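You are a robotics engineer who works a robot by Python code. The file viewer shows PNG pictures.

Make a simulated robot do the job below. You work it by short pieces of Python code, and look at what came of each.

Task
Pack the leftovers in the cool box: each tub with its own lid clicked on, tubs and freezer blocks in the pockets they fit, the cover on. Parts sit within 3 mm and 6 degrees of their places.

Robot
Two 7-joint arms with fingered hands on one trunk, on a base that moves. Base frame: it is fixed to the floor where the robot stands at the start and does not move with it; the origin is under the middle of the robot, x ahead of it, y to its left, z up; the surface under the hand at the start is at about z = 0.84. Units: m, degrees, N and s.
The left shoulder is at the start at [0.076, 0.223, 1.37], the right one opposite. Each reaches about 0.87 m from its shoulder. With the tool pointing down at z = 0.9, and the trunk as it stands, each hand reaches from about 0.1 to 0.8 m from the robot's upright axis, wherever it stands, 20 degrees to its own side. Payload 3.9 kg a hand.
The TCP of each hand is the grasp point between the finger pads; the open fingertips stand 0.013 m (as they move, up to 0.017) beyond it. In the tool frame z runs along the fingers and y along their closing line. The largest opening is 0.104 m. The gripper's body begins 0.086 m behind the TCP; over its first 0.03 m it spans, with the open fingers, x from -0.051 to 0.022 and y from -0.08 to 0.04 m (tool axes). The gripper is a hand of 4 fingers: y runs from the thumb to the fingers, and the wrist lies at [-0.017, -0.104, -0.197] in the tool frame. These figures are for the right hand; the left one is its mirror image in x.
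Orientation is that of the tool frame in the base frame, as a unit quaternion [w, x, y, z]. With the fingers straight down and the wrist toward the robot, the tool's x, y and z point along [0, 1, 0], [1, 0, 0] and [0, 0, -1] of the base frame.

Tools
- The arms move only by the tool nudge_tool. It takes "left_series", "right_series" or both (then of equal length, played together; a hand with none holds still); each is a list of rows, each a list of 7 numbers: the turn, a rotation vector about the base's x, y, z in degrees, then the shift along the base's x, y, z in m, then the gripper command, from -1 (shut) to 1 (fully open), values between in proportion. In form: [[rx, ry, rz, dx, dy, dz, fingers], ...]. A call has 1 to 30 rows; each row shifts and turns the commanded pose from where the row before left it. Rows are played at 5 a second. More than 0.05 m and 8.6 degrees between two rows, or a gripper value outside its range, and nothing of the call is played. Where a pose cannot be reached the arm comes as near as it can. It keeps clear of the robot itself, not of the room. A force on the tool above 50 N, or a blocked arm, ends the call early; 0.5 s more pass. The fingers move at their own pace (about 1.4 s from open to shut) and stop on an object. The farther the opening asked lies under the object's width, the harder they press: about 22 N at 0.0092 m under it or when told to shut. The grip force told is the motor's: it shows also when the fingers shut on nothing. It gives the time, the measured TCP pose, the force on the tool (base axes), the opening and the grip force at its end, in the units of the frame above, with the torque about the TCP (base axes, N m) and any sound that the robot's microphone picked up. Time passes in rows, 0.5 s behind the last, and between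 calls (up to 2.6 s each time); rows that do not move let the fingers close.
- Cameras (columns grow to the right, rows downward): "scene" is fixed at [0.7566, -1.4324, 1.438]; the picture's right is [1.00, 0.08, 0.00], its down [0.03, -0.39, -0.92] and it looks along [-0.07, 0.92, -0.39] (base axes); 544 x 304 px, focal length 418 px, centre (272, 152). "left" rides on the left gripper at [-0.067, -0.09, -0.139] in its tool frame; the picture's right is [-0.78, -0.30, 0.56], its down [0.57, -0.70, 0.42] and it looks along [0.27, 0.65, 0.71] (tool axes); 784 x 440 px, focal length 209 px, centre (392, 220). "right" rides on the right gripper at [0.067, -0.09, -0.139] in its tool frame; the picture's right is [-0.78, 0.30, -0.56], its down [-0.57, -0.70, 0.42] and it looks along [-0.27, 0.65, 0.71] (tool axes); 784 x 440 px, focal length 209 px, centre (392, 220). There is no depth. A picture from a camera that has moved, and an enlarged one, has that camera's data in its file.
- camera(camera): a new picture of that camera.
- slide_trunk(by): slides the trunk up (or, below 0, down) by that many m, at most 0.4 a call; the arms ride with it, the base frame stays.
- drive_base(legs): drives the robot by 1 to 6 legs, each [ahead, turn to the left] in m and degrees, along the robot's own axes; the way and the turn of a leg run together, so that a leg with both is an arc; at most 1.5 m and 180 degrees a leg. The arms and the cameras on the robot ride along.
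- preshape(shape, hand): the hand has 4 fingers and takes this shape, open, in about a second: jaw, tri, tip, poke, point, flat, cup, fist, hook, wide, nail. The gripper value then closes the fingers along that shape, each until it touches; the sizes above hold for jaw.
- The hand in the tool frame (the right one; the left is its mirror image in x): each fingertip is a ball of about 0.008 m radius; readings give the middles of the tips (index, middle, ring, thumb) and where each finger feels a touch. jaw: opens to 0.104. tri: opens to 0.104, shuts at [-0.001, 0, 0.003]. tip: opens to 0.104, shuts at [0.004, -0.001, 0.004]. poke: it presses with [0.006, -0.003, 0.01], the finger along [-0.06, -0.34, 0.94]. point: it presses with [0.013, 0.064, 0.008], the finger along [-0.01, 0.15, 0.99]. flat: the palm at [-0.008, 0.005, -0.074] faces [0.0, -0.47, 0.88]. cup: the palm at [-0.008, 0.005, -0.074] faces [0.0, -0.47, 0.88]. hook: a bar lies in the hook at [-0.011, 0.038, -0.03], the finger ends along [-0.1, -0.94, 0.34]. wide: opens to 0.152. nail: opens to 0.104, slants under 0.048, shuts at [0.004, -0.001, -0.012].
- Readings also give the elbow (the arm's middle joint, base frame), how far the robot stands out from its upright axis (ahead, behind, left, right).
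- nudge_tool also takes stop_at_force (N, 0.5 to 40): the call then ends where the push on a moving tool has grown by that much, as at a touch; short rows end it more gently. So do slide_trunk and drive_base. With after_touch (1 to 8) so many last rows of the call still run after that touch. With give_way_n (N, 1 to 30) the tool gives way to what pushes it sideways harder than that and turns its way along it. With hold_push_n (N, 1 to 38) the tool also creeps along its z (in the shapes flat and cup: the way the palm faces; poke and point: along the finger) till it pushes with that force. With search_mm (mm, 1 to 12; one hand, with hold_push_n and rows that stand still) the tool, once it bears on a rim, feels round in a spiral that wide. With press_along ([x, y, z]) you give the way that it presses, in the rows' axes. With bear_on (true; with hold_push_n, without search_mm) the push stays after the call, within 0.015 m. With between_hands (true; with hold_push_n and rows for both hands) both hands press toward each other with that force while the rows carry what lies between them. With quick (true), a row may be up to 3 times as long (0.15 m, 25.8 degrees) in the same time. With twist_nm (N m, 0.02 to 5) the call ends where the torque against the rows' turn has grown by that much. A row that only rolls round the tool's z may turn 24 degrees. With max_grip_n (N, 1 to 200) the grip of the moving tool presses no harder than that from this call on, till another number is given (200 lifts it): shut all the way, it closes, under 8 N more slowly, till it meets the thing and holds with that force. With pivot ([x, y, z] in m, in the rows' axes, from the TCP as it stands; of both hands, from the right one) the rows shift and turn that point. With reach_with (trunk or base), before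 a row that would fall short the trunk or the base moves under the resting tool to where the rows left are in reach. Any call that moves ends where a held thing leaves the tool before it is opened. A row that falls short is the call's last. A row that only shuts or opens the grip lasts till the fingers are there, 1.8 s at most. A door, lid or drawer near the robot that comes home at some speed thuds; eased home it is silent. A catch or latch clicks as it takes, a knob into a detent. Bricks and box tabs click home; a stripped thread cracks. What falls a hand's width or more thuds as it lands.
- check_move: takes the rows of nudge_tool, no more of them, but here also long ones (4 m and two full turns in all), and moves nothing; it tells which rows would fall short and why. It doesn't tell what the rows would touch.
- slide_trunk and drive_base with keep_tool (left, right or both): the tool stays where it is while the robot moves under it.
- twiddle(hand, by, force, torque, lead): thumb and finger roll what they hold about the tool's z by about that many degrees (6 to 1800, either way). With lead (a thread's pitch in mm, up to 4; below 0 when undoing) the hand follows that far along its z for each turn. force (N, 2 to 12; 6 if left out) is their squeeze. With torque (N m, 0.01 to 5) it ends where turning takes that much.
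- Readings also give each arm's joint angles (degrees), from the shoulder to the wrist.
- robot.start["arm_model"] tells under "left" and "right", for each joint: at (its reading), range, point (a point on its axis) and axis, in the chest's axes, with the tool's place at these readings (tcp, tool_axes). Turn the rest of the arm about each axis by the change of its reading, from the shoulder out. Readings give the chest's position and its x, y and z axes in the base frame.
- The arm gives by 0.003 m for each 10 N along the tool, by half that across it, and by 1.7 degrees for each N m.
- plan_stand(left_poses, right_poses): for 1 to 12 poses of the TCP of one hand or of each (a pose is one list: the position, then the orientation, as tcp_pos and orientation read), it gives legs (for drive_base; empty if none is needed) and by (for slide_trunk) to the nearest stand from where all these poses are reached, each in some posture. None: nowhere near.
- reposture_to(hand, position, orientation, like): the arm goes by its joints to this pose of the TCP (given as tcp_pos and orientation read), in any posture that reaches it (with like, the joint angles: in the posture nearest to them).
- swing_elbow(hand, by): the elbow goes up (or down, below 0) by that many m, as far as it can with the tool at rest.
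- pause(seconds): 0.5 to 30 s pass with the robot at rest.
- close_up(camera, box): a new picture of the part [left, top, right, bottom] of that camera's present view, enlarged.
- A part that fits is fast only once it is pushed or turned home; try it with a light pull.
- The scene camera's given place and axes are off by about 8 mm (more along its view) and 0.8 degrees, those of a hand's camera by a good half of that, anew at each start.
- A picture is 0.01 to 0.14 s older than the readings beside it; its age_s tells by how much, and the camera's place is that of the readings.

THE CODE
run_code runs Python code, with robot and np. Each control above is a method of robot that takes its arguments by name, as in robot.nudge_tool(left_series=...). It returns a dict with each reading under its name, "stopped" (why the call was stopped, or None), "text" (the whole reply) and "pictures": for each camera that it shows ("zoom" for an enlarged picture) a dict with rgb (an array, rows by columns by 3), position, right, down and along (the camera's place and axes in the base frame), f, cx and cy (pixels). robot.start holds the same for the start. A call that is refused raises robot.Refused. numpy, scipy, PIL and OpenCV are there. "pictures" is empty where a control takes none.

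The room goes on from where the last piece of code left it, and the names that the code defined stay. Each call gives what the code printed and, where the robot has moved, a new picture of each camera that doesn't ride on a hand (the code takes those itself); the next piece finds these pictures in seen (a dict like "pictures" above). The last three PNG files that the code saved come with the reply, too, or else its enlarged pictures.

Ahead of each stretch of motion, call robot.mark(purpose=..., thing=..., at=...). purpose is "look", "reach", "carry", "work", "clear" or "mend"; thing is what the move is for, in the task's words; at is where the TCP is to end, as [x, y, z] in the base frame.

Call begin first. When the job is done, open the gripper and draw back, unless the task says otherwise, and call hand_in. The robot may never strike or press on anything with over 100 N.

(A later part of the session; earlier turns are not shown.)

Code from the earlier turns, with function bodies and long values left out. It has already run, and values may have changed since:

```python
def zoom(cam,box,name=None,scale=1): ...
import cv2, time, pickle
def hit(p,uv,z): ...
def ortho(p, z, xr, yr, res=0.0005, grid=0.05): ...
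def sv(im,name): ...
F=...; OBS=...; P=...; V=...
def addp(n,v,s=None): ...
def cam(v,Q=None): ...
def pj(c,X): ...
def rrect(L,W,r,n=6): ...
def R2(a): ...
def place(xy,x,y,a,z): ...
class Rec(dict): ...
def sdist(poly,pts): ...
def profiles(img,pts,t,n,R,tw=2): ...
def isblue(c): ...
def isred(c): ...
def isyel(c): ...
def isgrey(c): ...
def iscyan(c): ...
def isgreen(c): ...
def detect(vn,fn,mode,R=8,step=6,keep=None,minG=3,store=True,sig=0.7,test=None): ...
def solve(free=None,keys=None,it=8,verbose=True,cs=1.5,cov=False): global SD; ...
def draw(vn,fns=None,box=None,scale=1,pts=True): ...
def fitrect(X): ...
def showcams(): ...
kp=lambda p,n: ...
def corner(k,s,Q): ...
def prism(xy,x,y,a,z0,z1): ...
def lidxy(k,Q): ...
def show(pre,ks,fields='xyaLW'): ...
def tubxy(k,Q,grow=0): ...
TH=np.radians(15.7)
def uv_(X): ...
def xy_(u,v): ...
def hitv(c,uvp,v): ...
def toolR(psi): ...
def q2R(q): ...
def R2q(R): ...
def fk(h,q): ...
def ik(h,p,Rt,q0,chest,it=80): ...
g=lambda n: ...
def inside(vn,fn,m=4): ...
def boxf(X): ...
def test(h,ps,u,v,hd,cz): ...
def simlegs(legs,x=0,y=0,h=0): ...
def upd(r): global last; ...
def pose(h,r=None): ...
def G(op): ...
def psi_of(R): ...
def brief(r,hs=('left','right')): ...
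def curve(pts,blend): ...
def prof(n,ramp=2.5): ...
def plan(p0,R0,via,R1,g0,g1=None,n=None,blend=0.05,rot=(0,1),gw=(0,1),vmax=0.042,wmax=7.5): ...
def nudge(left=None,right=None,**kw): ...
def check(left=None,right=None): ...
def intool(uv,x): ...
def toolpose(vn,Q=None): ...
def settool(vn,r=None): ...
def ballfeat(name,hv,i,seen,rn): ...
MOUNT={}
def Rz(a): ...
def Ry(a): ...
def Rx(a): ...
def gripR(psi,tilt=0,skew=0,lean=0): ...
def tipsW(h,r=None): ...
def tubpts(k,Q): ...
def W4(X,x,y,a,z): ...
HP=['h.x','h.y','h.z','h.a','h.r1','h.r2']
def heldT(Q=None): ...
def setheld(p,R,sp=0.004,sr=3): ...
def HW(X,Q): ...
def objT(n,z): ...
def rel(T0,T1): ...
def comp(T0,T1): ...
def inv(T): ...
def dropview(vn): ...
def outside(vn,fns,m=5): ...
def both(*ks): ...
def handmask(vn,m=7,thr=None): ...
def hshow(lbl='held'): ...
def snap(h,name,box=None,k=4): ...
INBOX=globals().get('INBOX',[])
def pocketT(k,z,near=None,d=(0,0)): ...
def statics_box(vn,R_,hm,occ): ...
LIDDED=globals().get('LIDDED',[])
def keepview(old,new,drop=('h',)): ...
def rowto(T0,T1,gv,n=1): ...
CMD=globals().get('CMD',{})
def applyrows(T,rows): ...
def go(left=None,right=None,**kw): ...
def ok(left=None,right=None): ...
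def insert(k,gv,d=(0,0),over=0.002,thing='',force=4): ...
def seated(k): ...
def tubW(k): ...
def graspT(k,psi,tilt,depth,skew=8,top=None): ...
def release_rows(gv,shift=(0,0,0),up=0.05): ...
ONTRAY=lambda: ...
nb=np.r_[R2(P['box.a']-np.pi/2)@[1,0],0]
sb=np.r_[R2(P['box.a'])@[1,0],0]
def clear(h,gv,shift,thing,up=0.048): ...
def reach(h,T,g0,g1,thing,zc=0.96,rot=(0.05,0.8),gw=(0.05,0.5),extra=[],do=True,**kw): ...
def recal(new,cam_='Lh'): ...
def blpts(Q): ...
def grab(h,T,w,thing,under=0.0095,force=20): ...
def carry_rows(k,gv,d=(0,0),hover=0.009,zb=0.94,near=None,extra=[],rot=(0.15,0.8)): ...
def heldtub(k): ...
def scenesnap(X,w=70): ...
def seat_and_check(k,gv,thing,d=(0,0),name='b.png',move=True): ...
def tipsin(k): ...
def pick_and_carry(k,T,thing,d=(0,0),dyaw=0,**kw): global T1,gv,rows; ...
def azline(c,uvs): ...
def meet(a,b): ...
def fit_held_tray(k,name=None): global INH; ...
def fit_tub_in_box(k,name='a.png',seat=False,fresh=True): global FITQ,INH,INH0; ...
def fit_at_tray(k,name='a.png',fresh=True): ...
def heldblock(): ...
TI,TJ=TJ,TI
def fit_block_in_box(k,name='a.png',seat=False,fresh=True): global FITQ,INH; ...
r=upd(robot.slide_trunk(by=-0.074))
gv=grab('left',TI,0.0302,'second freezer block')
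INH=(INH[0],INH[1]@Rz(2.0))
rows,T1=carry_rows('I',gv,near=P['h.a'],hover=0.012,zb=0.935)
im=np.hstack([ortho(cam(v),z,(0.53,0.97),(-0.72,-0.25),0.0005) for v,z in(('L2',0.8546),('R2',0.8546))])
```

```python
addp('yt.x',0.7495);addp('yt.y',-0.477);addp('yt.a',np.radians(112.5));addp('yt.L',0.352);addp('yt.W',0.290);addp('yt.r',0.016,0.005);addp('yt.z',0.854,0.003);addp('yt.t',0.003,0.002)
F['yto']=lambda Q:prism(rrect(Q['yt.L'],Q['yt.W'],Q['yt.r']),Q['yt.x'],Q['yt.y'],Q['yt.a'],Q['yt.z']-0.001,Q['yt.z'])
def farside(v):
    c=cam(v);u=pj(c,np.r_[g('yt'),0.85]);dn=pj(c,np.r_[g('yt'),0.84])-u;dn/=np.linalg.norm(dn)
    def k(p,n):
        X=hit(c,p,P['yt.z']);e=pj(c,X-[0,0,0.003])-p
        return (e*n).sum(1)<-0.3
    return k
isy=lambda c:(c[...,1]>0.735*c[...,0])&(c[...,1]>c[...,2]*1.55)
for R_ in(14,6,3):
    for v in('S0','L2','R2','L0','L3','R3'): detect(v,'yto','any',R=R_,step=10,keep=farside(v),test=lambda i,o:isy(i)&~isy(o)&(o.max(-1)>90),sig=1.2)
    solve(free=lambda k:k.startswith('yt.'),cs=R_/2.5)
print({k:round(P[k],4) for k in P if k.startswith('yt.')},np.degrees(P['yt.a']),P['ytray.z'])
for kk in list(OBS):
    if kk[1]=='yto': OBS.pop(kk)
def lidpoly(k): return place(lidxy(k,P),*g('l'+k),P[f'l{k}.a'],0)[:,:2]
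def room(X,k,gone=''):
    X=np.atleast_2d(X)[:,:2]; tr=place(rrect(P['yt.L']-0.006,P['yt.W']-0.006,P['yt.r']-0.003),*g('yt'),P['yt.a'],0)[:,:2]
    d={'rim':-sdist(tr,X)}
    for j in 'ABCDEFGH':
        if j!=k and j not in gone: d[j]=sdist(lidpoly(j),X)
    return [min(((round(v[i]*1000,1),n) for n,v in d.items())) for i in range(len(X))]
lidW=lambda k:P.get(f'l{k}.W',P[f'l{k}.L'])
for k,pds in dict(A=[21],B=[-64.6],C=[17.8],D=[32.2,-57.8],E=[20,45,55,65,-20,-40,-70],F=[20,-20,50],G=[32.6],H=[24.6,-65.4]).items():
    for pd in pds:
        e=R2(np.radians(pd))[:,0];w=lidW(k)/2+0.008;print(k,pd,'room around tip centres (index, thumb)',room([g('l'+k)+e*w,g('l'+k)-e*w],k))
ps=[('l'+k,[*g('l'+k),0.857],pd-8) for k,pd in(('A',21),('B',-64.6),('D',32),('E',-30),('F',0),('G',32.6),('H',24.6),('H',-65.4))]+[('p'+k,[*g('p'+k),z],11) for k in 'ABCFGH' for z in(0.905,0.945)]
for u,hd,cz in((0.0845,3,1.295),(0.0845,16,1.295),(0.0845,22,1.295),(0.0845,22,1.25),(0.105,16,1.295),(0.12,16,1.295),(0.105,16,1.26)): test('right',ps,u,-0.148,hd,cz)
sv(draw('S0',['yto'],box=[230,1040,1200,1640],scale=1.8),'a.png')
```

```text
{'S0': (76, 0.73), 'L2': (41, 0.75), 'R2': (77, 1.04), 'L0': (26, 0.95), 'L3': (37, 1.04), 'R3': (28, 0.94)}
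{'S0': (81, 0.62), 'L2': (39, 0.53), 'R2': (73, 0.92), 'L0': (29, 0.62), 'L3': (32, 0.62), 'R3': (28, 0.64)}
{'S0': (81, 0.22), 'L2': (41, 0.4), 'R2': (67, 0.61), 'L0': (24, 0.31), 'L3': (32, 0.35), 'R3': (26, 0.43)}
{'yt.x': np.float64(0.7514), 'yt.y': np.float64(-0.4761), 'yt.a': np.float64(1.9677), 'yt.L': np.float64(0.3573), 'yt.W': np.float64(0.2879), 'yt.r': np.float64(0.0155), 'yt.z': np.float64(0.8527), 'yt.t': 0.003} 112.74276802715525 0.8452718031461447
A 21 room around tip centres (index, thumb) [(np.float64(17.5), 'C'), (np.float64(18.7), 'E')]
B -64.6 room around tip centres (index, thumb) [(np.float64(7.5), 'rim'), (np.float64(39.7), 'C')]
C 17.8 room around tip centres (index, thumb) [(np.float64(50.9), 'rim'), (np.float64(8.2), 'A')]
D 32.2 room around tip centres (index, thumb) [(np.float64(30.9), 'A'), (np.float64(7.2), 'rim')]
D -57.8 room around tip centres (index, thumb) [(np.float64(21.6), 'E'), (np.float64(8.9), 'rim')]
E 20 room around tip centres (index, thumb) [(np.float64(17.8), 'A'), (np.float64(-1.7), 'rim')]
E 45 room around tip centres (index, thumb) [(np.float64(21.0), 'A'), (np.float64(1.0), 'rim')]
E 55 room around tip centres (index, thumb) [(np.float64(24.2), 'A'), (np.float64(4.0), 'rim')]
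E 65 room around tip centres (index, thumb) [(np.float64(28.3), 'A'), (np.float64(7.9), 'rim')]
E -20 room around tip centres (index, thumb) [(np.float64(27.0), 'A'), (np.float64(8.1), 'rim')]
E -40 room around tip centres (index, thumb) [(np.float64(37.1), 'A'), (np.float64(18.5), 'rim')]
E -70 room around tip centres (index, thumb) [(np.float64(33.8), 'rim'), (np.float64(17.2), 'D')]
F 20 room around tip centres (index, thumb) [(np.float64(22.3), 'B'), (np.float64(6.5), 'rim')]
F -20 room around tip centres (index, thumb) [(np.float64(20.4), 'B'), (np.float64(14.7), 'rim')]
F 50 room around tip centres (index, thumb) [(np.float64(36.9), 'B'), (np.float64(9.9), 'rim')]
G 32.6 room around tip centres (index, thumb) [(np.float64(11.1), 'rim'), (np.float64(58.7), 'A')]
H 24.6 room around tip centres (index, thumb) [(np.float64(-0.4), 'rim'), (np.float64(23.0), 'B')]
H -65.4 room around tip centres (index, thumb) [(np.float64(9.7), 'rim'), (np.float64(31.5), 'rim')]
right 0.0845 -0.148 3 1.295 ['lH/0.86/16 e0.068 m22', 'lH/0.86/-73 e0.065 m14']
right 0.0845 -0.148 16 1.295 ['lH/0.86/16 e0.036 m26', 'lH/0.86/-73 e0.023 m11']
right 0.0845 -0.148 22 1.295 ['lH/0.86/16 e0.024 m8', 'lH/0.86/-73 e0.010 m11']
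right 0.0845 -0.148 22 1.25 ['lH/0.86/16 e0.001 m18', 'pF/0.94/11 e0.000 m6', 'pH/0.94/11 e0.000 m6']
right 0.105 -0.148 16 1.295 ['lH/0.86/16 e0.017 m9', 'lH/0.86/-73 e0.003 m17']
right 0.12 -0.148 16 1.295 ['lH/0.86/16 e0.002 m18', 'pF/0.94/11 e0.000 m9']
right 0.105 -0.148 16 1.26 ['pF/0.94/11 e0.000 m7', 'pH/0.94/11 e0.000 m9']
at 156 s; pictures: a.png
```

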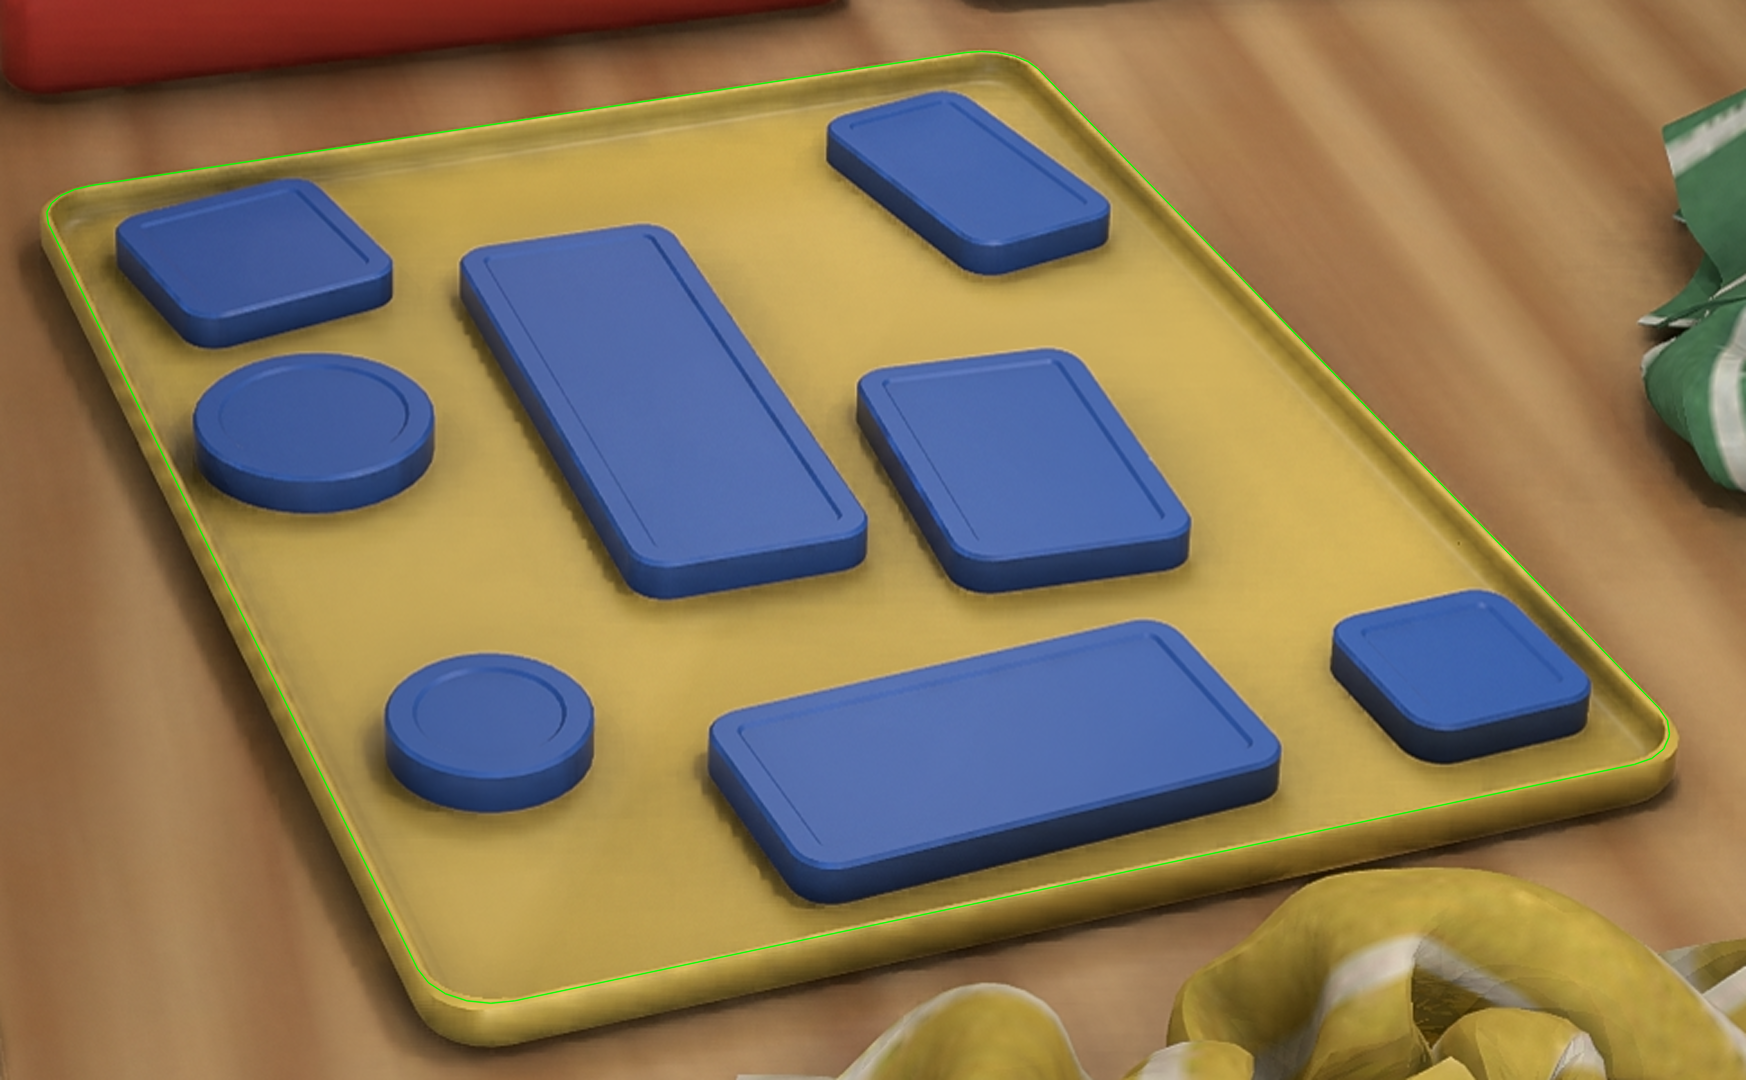

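```python
import inspect
print({k:round(v,4) for k,v in P.items() if not any(k.startswith(p) for p in ('S','L','R')) })
print(list(F.keys())); print(list(V.keys())); print(sorted(set(v for v,f in OBS)))
print(INBOX,LIDDED, HP, MOUNT.keys())
print({k:(v if not hasattr(v,'shape') else v.shape) for k,v in V['Lh'].items()})
print([k for k in last.keys()])
r=robot.camera(camera='scene'); im=r['pictures']['scene']['rgb']
a=robot.camera(camera='right')['pictures']['right']['rgb']; b=robot.camera(camera='left')['pictures']['left']['rgb']
sv(cv2.resize(im,None,fx=2.5,fy=2.5,interpolation=cv2.INTER_CUBIC),'a.png'); sv(cv2.resize(np.vstack([a,b]),None,fx=1.8,fy=1.8,interpolation=cv2.INTER_CUBIC),'b.png')
```

```text
{'scene.t0': np.float64(-0.0048), 'scene.r0': np.float64(-0.002), 'scene.t1': np.float64(-0.0025), 'scene.r1': np.float64(-0.0017), 'scene.t2': np.float64(0.0085), 'scene.r2': np.float64(-0.0025), 'left.t0': np.float64(-0.0001), 'left.r0': np.float64(-0.0062), 'left.t1': np.float64(-0.0027), 'left.r1': np.float64(-0.0009), 'left.t2': np.float64(0.0071), 'left.r2': np.float64(0.0015), 'right.t0': np.float64(-0.0017), 'right.r0': np.float64(0.0023), 'right.t1': np.float64(0.0021), 'right.r1': np.float64(-0.0003), 'right.t2': np.float64(0.0011), 'right.r2': np.float64(-0.0045), 'ins.z': np.float64(0.8612), 'box.a': np.float64(1.9029), 'pk.r': np.float64(0.006), 'pA.x': np.float64(0.6362), 'pA.y': np.float64(0.0164), 'pA.L': np.float64(0.1527), 'pA.W': np.float64(0.0557), 'pB.x': np.float64(0.6916), 'pB.y': np.float64(-0.1443), 'pB.L': np.float64(0.1127), 'pB.W': np.float64(0.0557), 'pC.x': np.float64(0.5523), 'pC.y': np.float64(0.0266), 'pC.L': np.float64(0.0848), 'pC.W': np.float64(0.0557), 'pD.x': np.float64(0.5833), 'pD.y': np.float64(-0.0632), 'pD.L': np.float64(0.0557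), 'pD.W': np.float64(0.0557), 'pG.x': np.float64(0.4823), 'pG.y': np.float64(0.0057), 'pG.L': np.float64(0.0777), 'pG.W': np.float64(0.0427), 'pH.x': np.float64(0.51), 'pH.y': np.float64(-0.0747), 'pH.L': np.float64(0.0427), 'pH.W': np.float64(0.0427), 'pI.x': np.float64(0.5348), 'pI.y': np.float64(-0.1466), 'pI.L': np.float64(0.0607), 'pI.W': np.float64(0.0327), 'pJ.x': np.float64(0.5615), 'pJ.y': np.float64(-0.2242), 'pJ.L': np.float64(0.0607), 'pJ.W': np.float64(0.0326), 'pE.x': np.float64(0.609), 'pE.y': np.float64(-0.1379), 'pE.L': np.float64(0.0554), 'pF.x': np.float64(0.6325), 'pF.y': np.float64(-0.206), 'pF.L': np.float64(0.0424), 'ytray.z': np.float64(0.8453), 'lid.h': np.float64(0.0092), 'lid.r': np.float64(0.0092), 'lD.x': np.float64(0.612), 'lD.y': np.float64(-0.3939), 'lD.a': np.float64(0.5627), 'lD.L': np.float64(0.0592), 'lD.W': np.float64(0.059), 'lA.x': np.float64(0.7197), 'lA.y': np.float64(-0.4546), 'lA.a': np.float64(1.9375), 'lA.L': np.float64(0.156), 'lA.W': np.float64(0.0591), 'lG.x': np.float64(0.7995), 'lG.y': np.float64(-0.3337), 'lG.a': np.float64(2.1395), 'lG.L': np.float64(0.0807), 'lG.W': np.float64(0.0458), 'lC.x': np.float64(0.8094), 'lC.y': np.float64(-0.4782), 'lC.a': np.float64(1.8809), 'lC.L': np.float64(0.0879), 'lC.W': np.float64(0.059), 'lB.x': np.float64(0.8002), 'lB.y': np.float64(-0.5974), 'lB.a': np.float64(0.4431), 'lB.L': np.float64(0.1161), 'lB.W': np.float64(0.0589), 'lH.x': np.float64(0.9054), 'lH.y': np.float64(-0.5579), 'lH.a': np.float64(0.43), 'lH.L': np.float64(0.0459), 'lH.W': np.float64(0.0459), 'lE.x': np.float64(0.6373), 'lE.y': np.float64(-0.4764), 'lE.L': np.float64(0.0588), 'lE.a': 0.0, 'lF.x': np.float64(0.6898), 'lF.y': np.float64(-0.5972), 'lF.L': np.float64(0.0458), 'lF.a': 0.0, 'gtray.z': np.float64(0.8453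), 'tub.r': np.float64(0.0055), 'tub.clr': np.float64(0.0038), 'tub.t': np.float64(0.0013), 'tH.x': np.float64(0.51), 'tH.y': np.float64(-0.0753), 'tH.a': np.float64(0.3378), 'tH.h': np.float64(0.0498), 'tB.x': np.float64(0.6915), 'tB.y': np.float64(-0.1437), 'tB.a': np.float64(-1.2396), 'tB.h': np.float64(0.0498), 'tG.x': np.float64(0.4821), 'tG.y': np.float64(0.005), 'tG.a': np.float64(-1.2387), 'tG.h': np.float64(0.0498), 'tC.x': np.float64(0.5524), 'tC.y': np.float64(0.0271), 'tC.a': np.float64(1.9055), 'tC.h': np.float64(0.0498), 'tA.x': np.float64(0.6359), 'tA.y': np.float64(0.0166), 'tA.a': np.float64(1.8966), 'tA.h': np.float64(0.0498), 'tD.x': np.float64(0.5834), 'tD.y': np.float64(-0.0645), 'tD.a': np.float64(0.3345), 'tD.h': np.float64(0.0498), 'tE.x': np.float64(0.6089), 'tE.y': np.float64(-0.1388), 'tE.a': -0.0017, 'tE.h': np.float64(0.0498), 'tF.x': np.float64(0.6324), 'tF.y': np.float64(-0.2049), 'tF.a': -0.0097, 'tF.h': np.float64(0.0498), 'tub.h': np.float64(0.0498), 'box.x': np.float64(0.5895), 'box.y': np.float64(-0.0792), 'box.L': np.float64(0.3593), 'box.W': np.float64(0.244), 'box.r': np.float64(0.0068), 'box.zt': np.float64(0.918), 'box.t': np.float64(0.0058), 'tab.z': np.float64(0.8395), 'tip.r': 0.0078, 'th.r': 0.0088, 'tub.c': np.float64(0.0028), 'tub.hc': np.float64(0.0046), 'h.x': np.float64(0.5345), 'h.y': np.float64(-0.1455), 'h.z': np.float64(0.8451), 'h.a': np.float64(1.9099), 'h.r1': np.float64(-0.0053), 'h.r2': np.float64(-0.0025), 'flo.z': np.float64(0.8457), 'bl.L': 0.0582, 'bl.W': 0.0302, 'bl.h': np.float64(0.0549), 'bl.r': np.float64(0.0059), 'bl.c': np.float64(0.0029), 'bl.hc': np.float64(0.0052), 'tI.x': np.float64(0.5344), 'tI.y': np.float64(-0.1456), 'tI.a': np.float64(1.9099), 'tJ.x': np.float64(0.5604), 'tJ.y': np.float64(-0.2234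), 'tJ.a': np.float64(-1.2381), 'yt.x': np.float64(0.7514), 'yt.y': np.float64(-0.4761), 'yt.a': np.float64(1.9677), 'yt.L': np.float64(0.3573), 'yt.W': np.float64(0.2879), 'yt.r': np.float64(0.0155), 'yt.z': np.float64(0.8527), 'yt.t': 0.003}
['pA', 'pB', 'pC', 'pD', 'pG', 'pH', 'pI', 'pJ', 'pE', 'pF', 'lA', 'lB', 'lC', 'lD', 'lE', 'lF', 'lG', 'lH', 'tA', 'sA', 'tB', 'sB', 'tC', 'sC', 'tD', 'sD', 'tE', 'sE', 'tF', 'sF', 'tG', 'sG', 'tH', 'sH', 'ins', 'rimi', 'boxs', 'tAo', 'tBo', 'tCo', 'tDo', 'tEo', 'tFo', 'tGo', 'tHo', 'hr', 'hro', 'hs', 'fB', 'fC', 'fD', 'fE', 'sI', 'sJ', 'hi', 'iA', 'iB', 'iC', 'iD', 'iE', 'iF', 'iG', 'iH', 'wallR', 'yto']
['S0', 'L0', 'R0', 'S0t', 'L2', 'R2', 'L3', 'R3', 'L4', 'R4', 'S4', 'L5', 'L6', 'Lh', 'L7', 'L8', 'L8b', 'SB', 'Sh']
['L0', 'L2', 'L3', 'L7', 'R0', 'R2', 'R3', 'R4', 'S0']
['A', 'G', 'C', 'B', 'H', 'D', 'E', 'F', 'J', 'I'] [] ['h.x', 'h.y', 'h.z', 'h.a', 'h.r1', 'h.r2'] dict_keys(['left', 'right'])
{'position': (3,), 'right': (3,), 'down': (3,), 'along': (3,), 'rgb': (1160, 1560, 3), 'f': 836.4, 'cx': 368.0, 'cy': 400.0, 'cam': 'left', 'R0': (3, 3), 'p0': (3,), 'name': 'Lh', 'own': True, 'tool': (array([ 0.5331, -0.1429,  0.8881]), array([[-0.4864,  0.873 ,  0.0363],
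       [ 0.8737,  0.4859,  0.023 ],
       [ 0.0024,  0.0429, -0.9991]])), 'tips': (4, 3)}
['stopped', 'text', 'time', 'left_tcp_pos', 'left_orientation', 'left_force', 'left_wrist_torque', 'left_opening', 'left_finger_force', 'left_shape', 'left_fingertips', 'left_touch', 'left_joint angles', 'left_elbow', 'right_tcp_pos', 'right_orientation', 'right_force', 'right_wrist_torque', 'right_opening', 'right_finger_force', 'right_shape', 'right_fingertips', 'right_joint angles', 'right_elbow', "left joints allow a turn about the tool's z of", 'trunk travel left (down, up)', 'robot x, y, heading', 'stands out', 'chest position', 'chest axes', 'stops so far', 'pictures']
at 156 s; pictures: a.png, b.png
```

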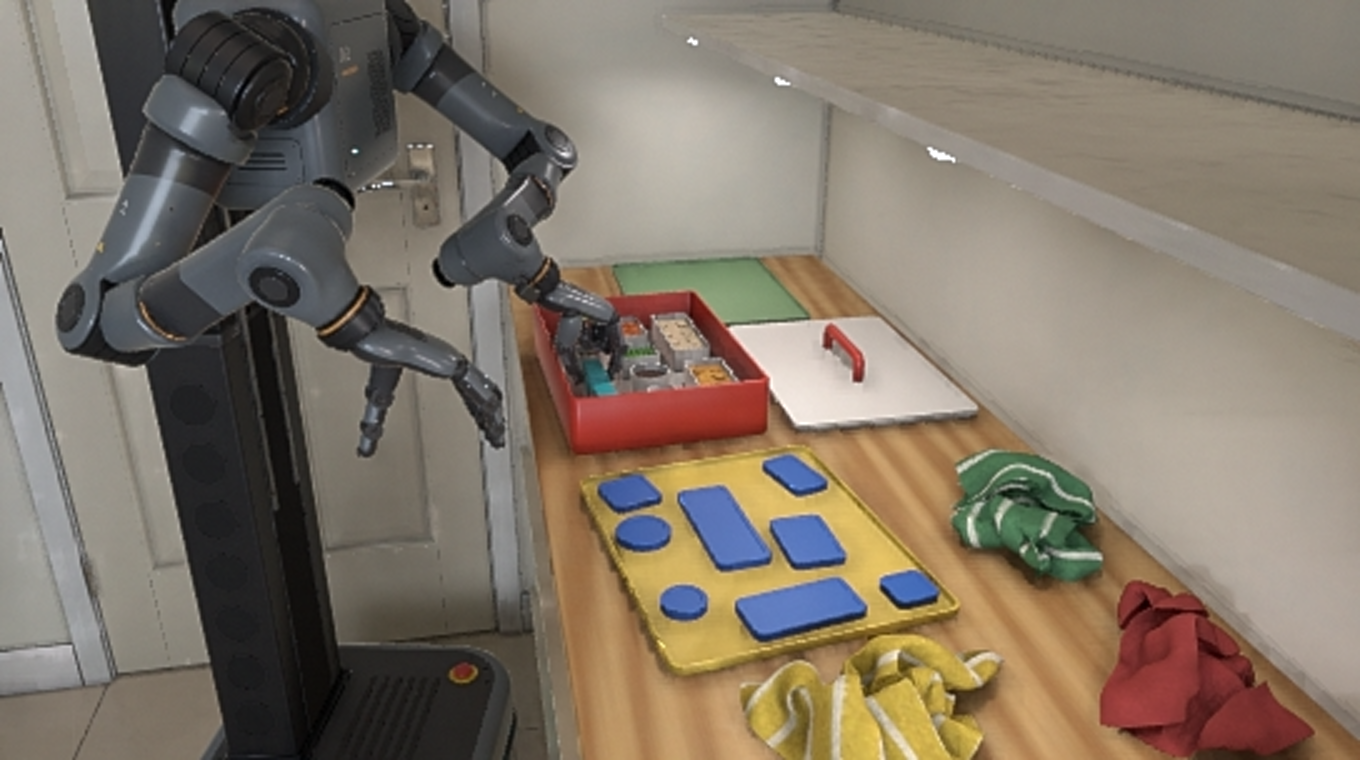

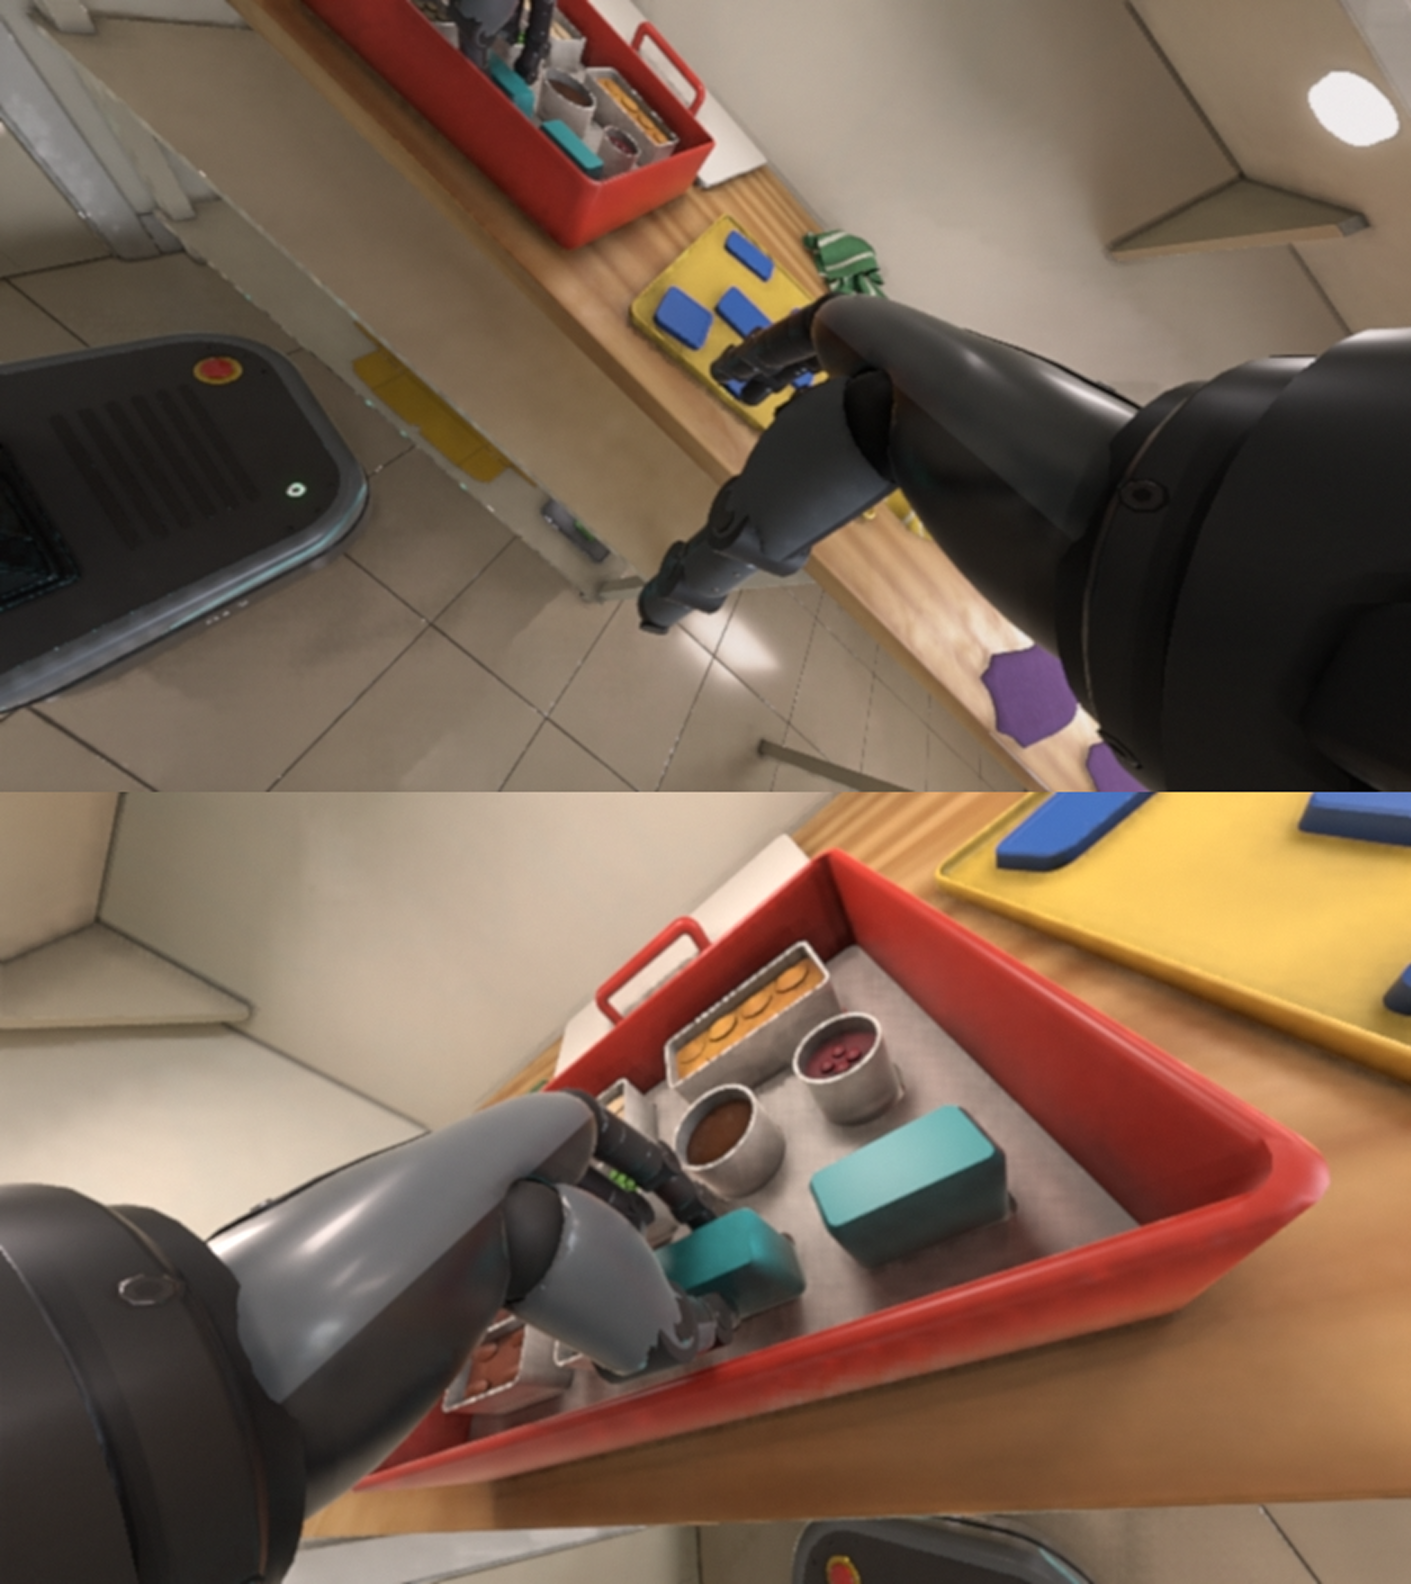

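```python
print(last['text'])
for k in 'EF':
    for a in range(-60,61,10):
        e=R2(np.radians(a))[:,0]*(lidW(k)/2+0.008); c=g('l'+k)
        print(k,a,room(np.array([c+e,c-e]),k))
print(release_rows(G(0.036),0*nb), nb, sb)
```

```text
time: 156.0
left_tcp_pos: [0.5324, -0.142, 0.8885]
left_orientation: [0.009, 0.507, 0.862, 0.019]
left_force: [-0.7, 0.8, -0.5]
left_wrist_torque: [0.0, 0.02, 0.0]
left_opening: 0.0265
left_finger_force: 14.6
left_shape: tip
left_fingertips: [[-0.0076, 0.0189, 0.0035], [0.0106, -0.0022, -0.0569], [0.0301, -0.0047, -0.0642], [0.0012, -0.0202, 0.0019]]
left_touch: [[-0.0081, 0.0137, 0.0038], -, -, [-0.0007, -0.0146, 0.0021]]
left_joint angles: [48.3, 21.0, -91.3, 109.3, 14.1, -107.1, 125.8]
left_elbow: [0.4112, 0.1639, 1.1141]
right_tcp_pos: [0.4292, -0.5206, 0.9764]
right_orientation: [-0.001, 0.516, 0.857, 0.0]
right_force: [0.2, -1.0, 0.7]
right_wrist_torque: [0.0, -0.01, -0.02]
right_opening: 0.1038
right_finger_force: 0.1
right_shape: jaw
right_fingertips: [[0.0112, 0.0591, 0.0035], [-0.0116, 0.0594, 0.0035], [-0.0353, 0.0599, 0.0], [-0.0002, -0.0604, 0.0015]]
right_joint angles: [-32.5, 13.1, 37.6, 141.6, 60.3, -91.0, -38.3]
right_elbow: [0.0576, -0.4205, 1.0535]
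left joints allow a turn about the tool's z of: [230.0, -40.0]
trunk travel left (down, up): [-0.748, 0.192]
robot x, y, heading: [0.1221, -0.119, 3.0]
stands out: [0.458, 0.24, 0.328, 0.526]
chest position: [0.1223, -0.1195, 1.2949]
chest axes: [[0.9986, 0.0522, -0.0001], [-0.0522, 0.9986, 0.0001], [0.0001, -0.0001, 1.0]]
stops so far: 1
E -60 [(np.float64(40.3), 'rim'), (np.float64(16.4), 'D')]
E -50 [(np.float64(43.0), 'A'), (np.float64(17.7), 'D')]
E -40 [(np.float64(37.1), 'A'), (np.float64(18.5), 'rim')]
E -30 [(np.float64(31.7), 'A'), (np.float64(13.0), 'rim')]
E -20 [(np.float64(27.0), 'A'), (np.float64(8.1), 'rim')]
E -10 [(np.float64(23.1), 'A'), (np.float64(4.2), 'rim')]
E 0 [(np.float64(20.3), 'A'), (np.float64(1.1), 'rim')]
E 10 [(np.float64(18.5), 'A'), (np.float64(-0.9), 'rim')]
E 20 [(np.float64(17.8), 'A'), (np.float64(-1.7), 'rim')]
E 30 [(np.float64(18.3), 'A'), (np.float64(-1.5), 'rim')]
E 40 [(np.float64(19.8), 'A'), (np.float64(-0.1), 'rim')]
E 50 [(np.float64(22.5), 'A'), (np.float64(2.4), 'rim')]
E 60 [(np.float64(26.1), 'A'), (np.float64(5.8), 'rim')]
F -60 [(np.float64(39.1), 'B'), (np.float64(33.4), 'rim')]
F -50 [(np.float64(33.8), 'B'), (np.float64(28.2), 'rim')]
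F -40 [(np.float64(28.7), 'B'), (np.float64(23.2), 'rim')]
F -30 [(np.float64(24.1), 'B'), (np.float64(18.6), 'rim')]
F -20 [(np.float64(20.4), 'B'), (np.float64(14.7), 'rim')]
F -10 [(np.float64(18.0), 'B'), (np.float64(11.4), 'rim')]
F 0 [(np.float64(17.6), 'B'), (np.float64(8.8), 'rim')]
F 10 [(np.float64(19.2), 'B'), (np.float64(7.2), 'rim')]
F 20 [(np.float64(22.3), 'B'), (np.float64(6.5), 'rim')]
F 30 [(np.float64(26.6), 'B'), (np.float64(6.7), 'rim')]
F 40 [(np.float64(31.6), 'B'), (np.float64(7.8), 'rim')]
F 50 [(np.float64(36.9), 'B'), (np.float64(9.9), 'rim')]
F 60 [(np.float64(39.5), 'A'), (np.float64(12.8), 'rim')]
[[0, 0, 0, np.float64(0.0), np.float64(0.0), np.float64(0.0), -0.3076923076923077], [0, 0, 0, np.float64(0.0), np.float64(0.0), np.float64(0.0), -0.3076923076923077]] [0.9453 0.3261 0.    ] [-0.3261  0.9453  0.    ]
at 156 s; pictures: none, as the robot has not moved
```

```python
T0=CMD['left']; gv=G(0.036)
park=np.array([0.57,0.25,0.99])
rows=release_rows(gv,0*nb)+plan(*T0,[[T0[0][0],T0[0][1],0.985],park],toolR(-6),gv,blend=0.04,rot=(0.25,0.95))
print(len(rows)); print(np.round(np.array(rows)[:8],4))
if ok(left=rows):
    robot.mark(purpose='clear',thing='second freezer block',at=park.tolist())
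    r=go(left=rows); print(uv_(last['left_elbow']), last['left_joint angles'])
    b=robot.camera(camera='left')['pictures']['left']['rgb']; sv(cv2.resize(b,None,fx=2,fy=2,interpolation=cv2.INTER_CUBIC),'b.png')
```

```text
Traceback (most recent call last):
  File "code71", line 4, in <module>
    rows=release_rows(gv,0*nb)+plan(*T0,[[T0[0][0],T0[0][1],0.985],park],toolR(-6),gv,blend=0.04,rot=(0.25,0.95))
         ~~~~~~~~~~~~~~~~~~~~~^~~~~~~~~~~~~~~~~~~~~~~~~~~~~~~~~~~~~~~~~~~~~~~~~~~~~~~~~~~~~~~~~~~~~~~~~~~~~~~~~~~
ValueError: operands could not be broadcast together with shapes (2,7) (14,7)
at 156 s; pictures: none, as the robot has not moved
```

```python
rows=np.vstack([release_rows(gv,0*nb),plan(*T0,[[T0[0][0],T0[0][1],0.985],park],toolR(-6),gv,blend=0.04,rot=(0.25,0.95))])
print(len(rows)); print(np.round(np.array(rows)[:8],4))
if ok(left=rows):
    robot.mark(purpose='clear',thing='second freezer block',at=park.tolist())
    r=go(left=rows); print(uv_(last['left_elbow']), last['left_joint angles'])
    b=robot.camera(camera='left')['pictures']['left']['rgb']; sv(cv2.resize(b,None,fx=2,fy=2,interpolation=cv2.INTER_CUBIC),'b.png')
```

```text
16
[[ 0.      0.      0.      0.      0.      0.     -0.3077]
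 [ 0.      0.      0.      0.      0.      0.     -0.3077]
 [-0.      0.     -0.      0.      0.      0.0082 -0.3077]
 [-0.      0.     -0.      0.      0.      0.0246 -0.3077]
 [-0.      0.     -0.      0.0002  0.0023  0.0408 -0.3077]
 [-0.      0.     -0.      0.003   0.0305  0.0231 -0.3077]
 [-0.062   0.2683 -3.9252  0.0039  0.0408  0.0009 -0.3077]
 [-0.0689  0.2981 -4.3613  0.0039  0.0408  0.0005 -0.3077]]
every row is in reach
left fingertips at the last pose, as now bent (base frame): [[0.589, 0.24, 0.986], [0.569, 0.261, 1.047], [0.569, 0.28, 1.054], [0.55, 0.253, 0.988]]
left t=160.5 [0.5705 0.2505 0.9888] psi -6.49 tilt [0.09 0.24] F [0.0, 0.4, 0.3] T [0.01, -0.03, -0.02] open 0.0378 grip 0.0 elbow uv [0.291 0.319 1.372] q [31.5, 109.5, -69.0, 132.4, 32.6, -23.9, 68.1]
   > left joints allow a turn about the tool's z of: [10.0, -120.0]
   > the left forearm leant on something, up to 46 N
   meas-cmd mm [ 0.5  0.5 -1.2]
[[0.2906 0.3192 1.3721]] [31.5, 109.5, -69.0, 132.4, 32.6, -23.9, 68.1]
at 160 s; pictures: scene, b.png
```

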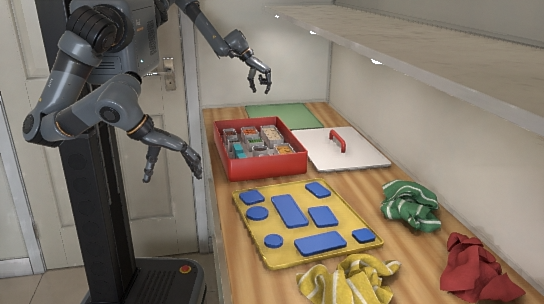

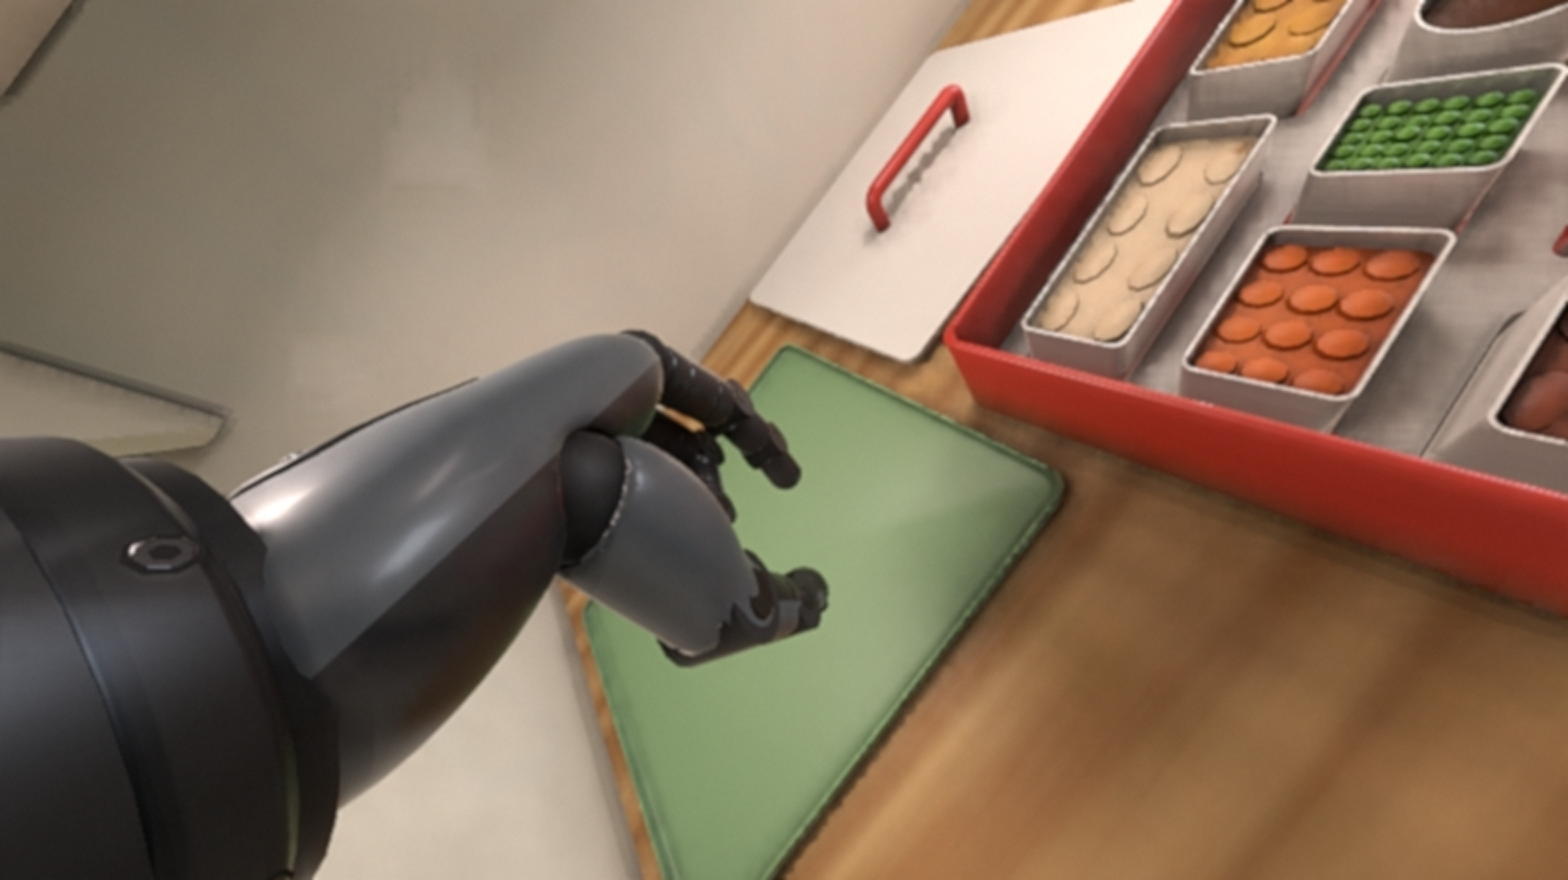

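```python
print(last['text'])
am=robot.start['arm_model']['left']; print(am if len(str(am))<1800 else list(am))
ch=np.array(last['chest position']); CA=np.array(last['chest axes']).T
def circle(h,T,chest=None,hd=None):
    s=1 if h=='left' else -1
    c=np.array(last['chest position']) if chest is None else np.array(chest); A=np.array(last['chest axes']).T if hd is None else Rz(hd)
    j=robot.start['arm_model'][h]
    return c,A
print(fk('left',np.array(last['left_joint angles'])))
```

```text
time: 160.5
left_tcp_pos: [0.5705, 0.2505, 0.9888]
left_orientation: [-0.002, 0.746, 0.666, 0.001]
left_force: [0.0, 0.4, 0.3]
left_wrist_torque: [0.01, -0.03, -0.02]
left_opening: 0.0378
left_finger_force: 0.0
left_shape: tip
left_fingertips: [[-0.0087, 0.0251, 0.0036], [0.0106, -0.0038, -0.0463], [0.0302, -0.0066, -0.0536], [0.0001, -0.026, 0.0019]]
left_joint angles: [31.5, 109.5, -69.0, 132.4, 32.6, -23.9, 68.1]
left_elbow: [0.1934, 0.3859, 1.3721]
right_tcp_pos: [0.4292, -0.521, 0.9765]
right_orientation: [-0.002, 0.516, 0.857, 0.001]
right_force: [-0.7, -0.7, 1.1]
right_wrist_torque: [-0.01, -0.02, 0.0]
right_opening: 0.1038
right_finger_force: 0.1
right_shape: jaw
right_fingertips: [[0.0112, 0.0591, 0.0035], [-0.0116, 0.0594, 0.0035], [-0.0353, 0.0599, 0.0], [-0.0002, -0.0604, 0.0015]]
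right_joint angles: [-32.5, 13.3, 37.9, 141.9, 60.6, -91.3, -38.1]
right_elbow: [0.058, -0.4194, 1.0509]
left joints allow a turn about the tool's z of: [10.0, -120.0]
the left forearm leant on something, up to 46 N
trunk travel left (down, up): [-0.748, 0.192]
robot x, y, heading: [0.1221, -0.119, 3.0]
stands out: [0.518, 0.24, 0.575, 0.526]
chest position: [0.1217, -0.1207, 1.2929]
chest axes: [[0.9986, 0.0524, -0.0004], [-0.0524, 0.9986, 0.0005], [0.0004, -0.0005, 1.0]]
stops so far: 1
{'at': [18.38, 18.17, -40.19, 139.69, -1.35, -115.17, 47.68], 'range': [[-66.0, 170.0], [-23.0, 147.0], [-147.0, 147.0], [2.0, 144.0], [-164.0, 164.0], [-115.0, 115.0], [-172.0, 172.0]], 'point': [[0.0698, 0.1536, 0.0001], [0.0763, 0.2228, 0.0011], [0.1037, 0.2485, -0.0771], [0.1892, 0.2882, -0.2587], [0.237, 0.2054, -0.1984], [0.3268, 0.0918, -0.0072], [0.3599, 0.0918, -0.0511]], 'axis': [[0.0, -0.9554, -0.2955], [0.949, -0.0932, 0.3013], [-0.3154, -0.2967, 0.9014], [-0.6083, -0.6659, -0.4319], [-0.2308, 0.6691, -0.7065], [-0.5901, -0.6735, -0.4451], [-0.602, -0.0002, 0.7985]], 'slides': [False, False, False, False, False, False, False], 'tcp': [0.4313, 0.075, -0.2037], 'tool_axes': [[-0.0003, 1.0, 0.0], [1.0, 0.0003, 0.0002], [0.0002, 0.0, -1.0]]}
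(array([ 0.4669,  0.3463, -0.3045]), array([[ 0.1631,  0.9866, -0.0014],
       [ 0.9866, -0.1631,  0.0042],
       [ 0.0039, -0.0021, -1.    ]]), array([[ 0.0698,  0.1536,  0.0001],
       [ 0.0806,  0.2222,  0.003 ],
       [ 0.0788,  0.3042,  0.0315],
       [ 0.0981,  0.5017,  0.0809],
       [ 0.179 ,  0.4748,  0.0067],
       [ 0.3668,  0.3792, -0.1077],
       [ 0.3994,  0.3739, -0.1517]]), array([[ 0.    , -0.9553, -0.2955],
       [ 0.8526, -0.1544,  0.4992],
       [ 0.021 , -0.9444, -0.3281],
       [-0.6089,  0.2481, -0.7535],
       [-0.5998,  0.4776,  0.642 ],
       [-0.7926, -0.2449, -0.5583],
       [-0.5927,  0.0948,  0.7998]]))
at 160 s; pictures: none, as the robot has not moved
```

```python
def elbmax(T,chest=None,hd=3.0):
    c=np.array(last['chest position']) if chest is None else np.array(chest)
    S=c+Rz(hd)@np.array([0.0806,0.2222,0.003]); W=T[0]+T[1]@np.array([0.017,-0.104,-0.197])
    d=np.linalg.norm(W-S); a=(W-S)/d; t=(0.2907**2-0.35**2+d*d)/(2*d); r=np.sqrt(max(0.2907**2-t*t,0)); ev=np.r_[R2(TH)[:,1],0]
    return (S+t*a)@ev+r*np.sqrt(1-(a@ev)**2)
print(TH,elbmax(CMD['left']))
p1=np.r_[np.ravel(xy_(0.72,0.0))[:2],0.985]; T1=(p1,toolR(4)); print(p1,elbmax(T1))
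rows=plan(*CMD['left'],[p1],T1[1],G(0.036),vmax=0.03)
T=CMD['left']
for i in range(len(rows)): print(round(elbmax(applyrows(CMD['left'],rows[:i+1])),3),end=' ')
if ok(left=rows):
    robot.mark(purpose='mend',thing='left elbow off the wall',at=p1.tolist())
    r=go(left=rows); print(last['chest position'], last['stands out'])
```

```text
0.27401669256310973 0.3374259894814834
[0.6931 0.1948 0.985 ] 0.2822384492470159
0.336 0.333 0.323 0.311 0.296 0.286 0.282 every row is in reach
left fingertips at the last pose, as now bent (base frame): [[0.719, 0.187, 0.981], [0.689, 0.205, 1.031], [0.685, 0.224, 1.039], [0.668, 0.193, 0.983]]
left t=161.6 [0.5977 0.2387 0.9877] psi -3.89 tilt [0.17 0.16] F [-0.2, 0.6, -0.1] T [-0.04, 0.01, -0.02] open 0.0378 grip 0.0 elbow uv [0.309 0.32  1.348] q [34.1, 103.0, -67.3, 129.7, 36.7, -30.8, 66.6]
   > left joints allow a turn about the tool's z of: [10.0, -120.0]
   > the left forearm leant on something, up to 16 N
   > stopped in row 4 (left hand): the arm was blocked; the commanded pose is now the measured one
[0.1219, -0.1207, 1.2941] [0.545, 0.24, 0.579, 0.527]
at 162 s; pictures: scene
```

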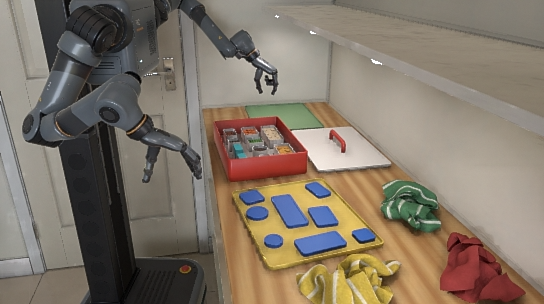

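```python
print(CMD['left'][0],pose('left')[0], elbmax(pose('left')))
robot.mark(purpose='mend',thing='left elbow off the wall',at=pose('left')[0].tolist())
r=robot.swing_elbow(hand='left',by=0.06); upd(r); brief(r,('left',))
print([l for l in r['text'].split('\n') if 'lean' in l or 'stop' in l or 'elbow' in l])
```

```text
[0.5977 0.2387 0.9877] [0.5977 0.2387 0.9877] 0.33050144105941903
left t=163.4 [0.5978 0.2389 0.9877] psi -3.89 tilt [0.17 0.16] F [0.4, -1.0, -0.1] T [-0.02, -0.02, -0.01] open 0.0378 grip 0.0 elbow uv [0.309 0.32  1.348] q [34.1, 103.0, -67.3, 129.7, 36.6, -30.7, 66.7]
   > left hand out of reach, approached as far as the arm can: row 1
   > the left forearm leant on something, up to 5 N
['left_elbow: [0.211, 0.3916, 1.3477]', 'right_elbow: [0.058, -0.4194, 1.0509]', 'the left forearm leant on something, up to 5 N', 'stops so far: 2']
at 163 s; pictures: scene
```

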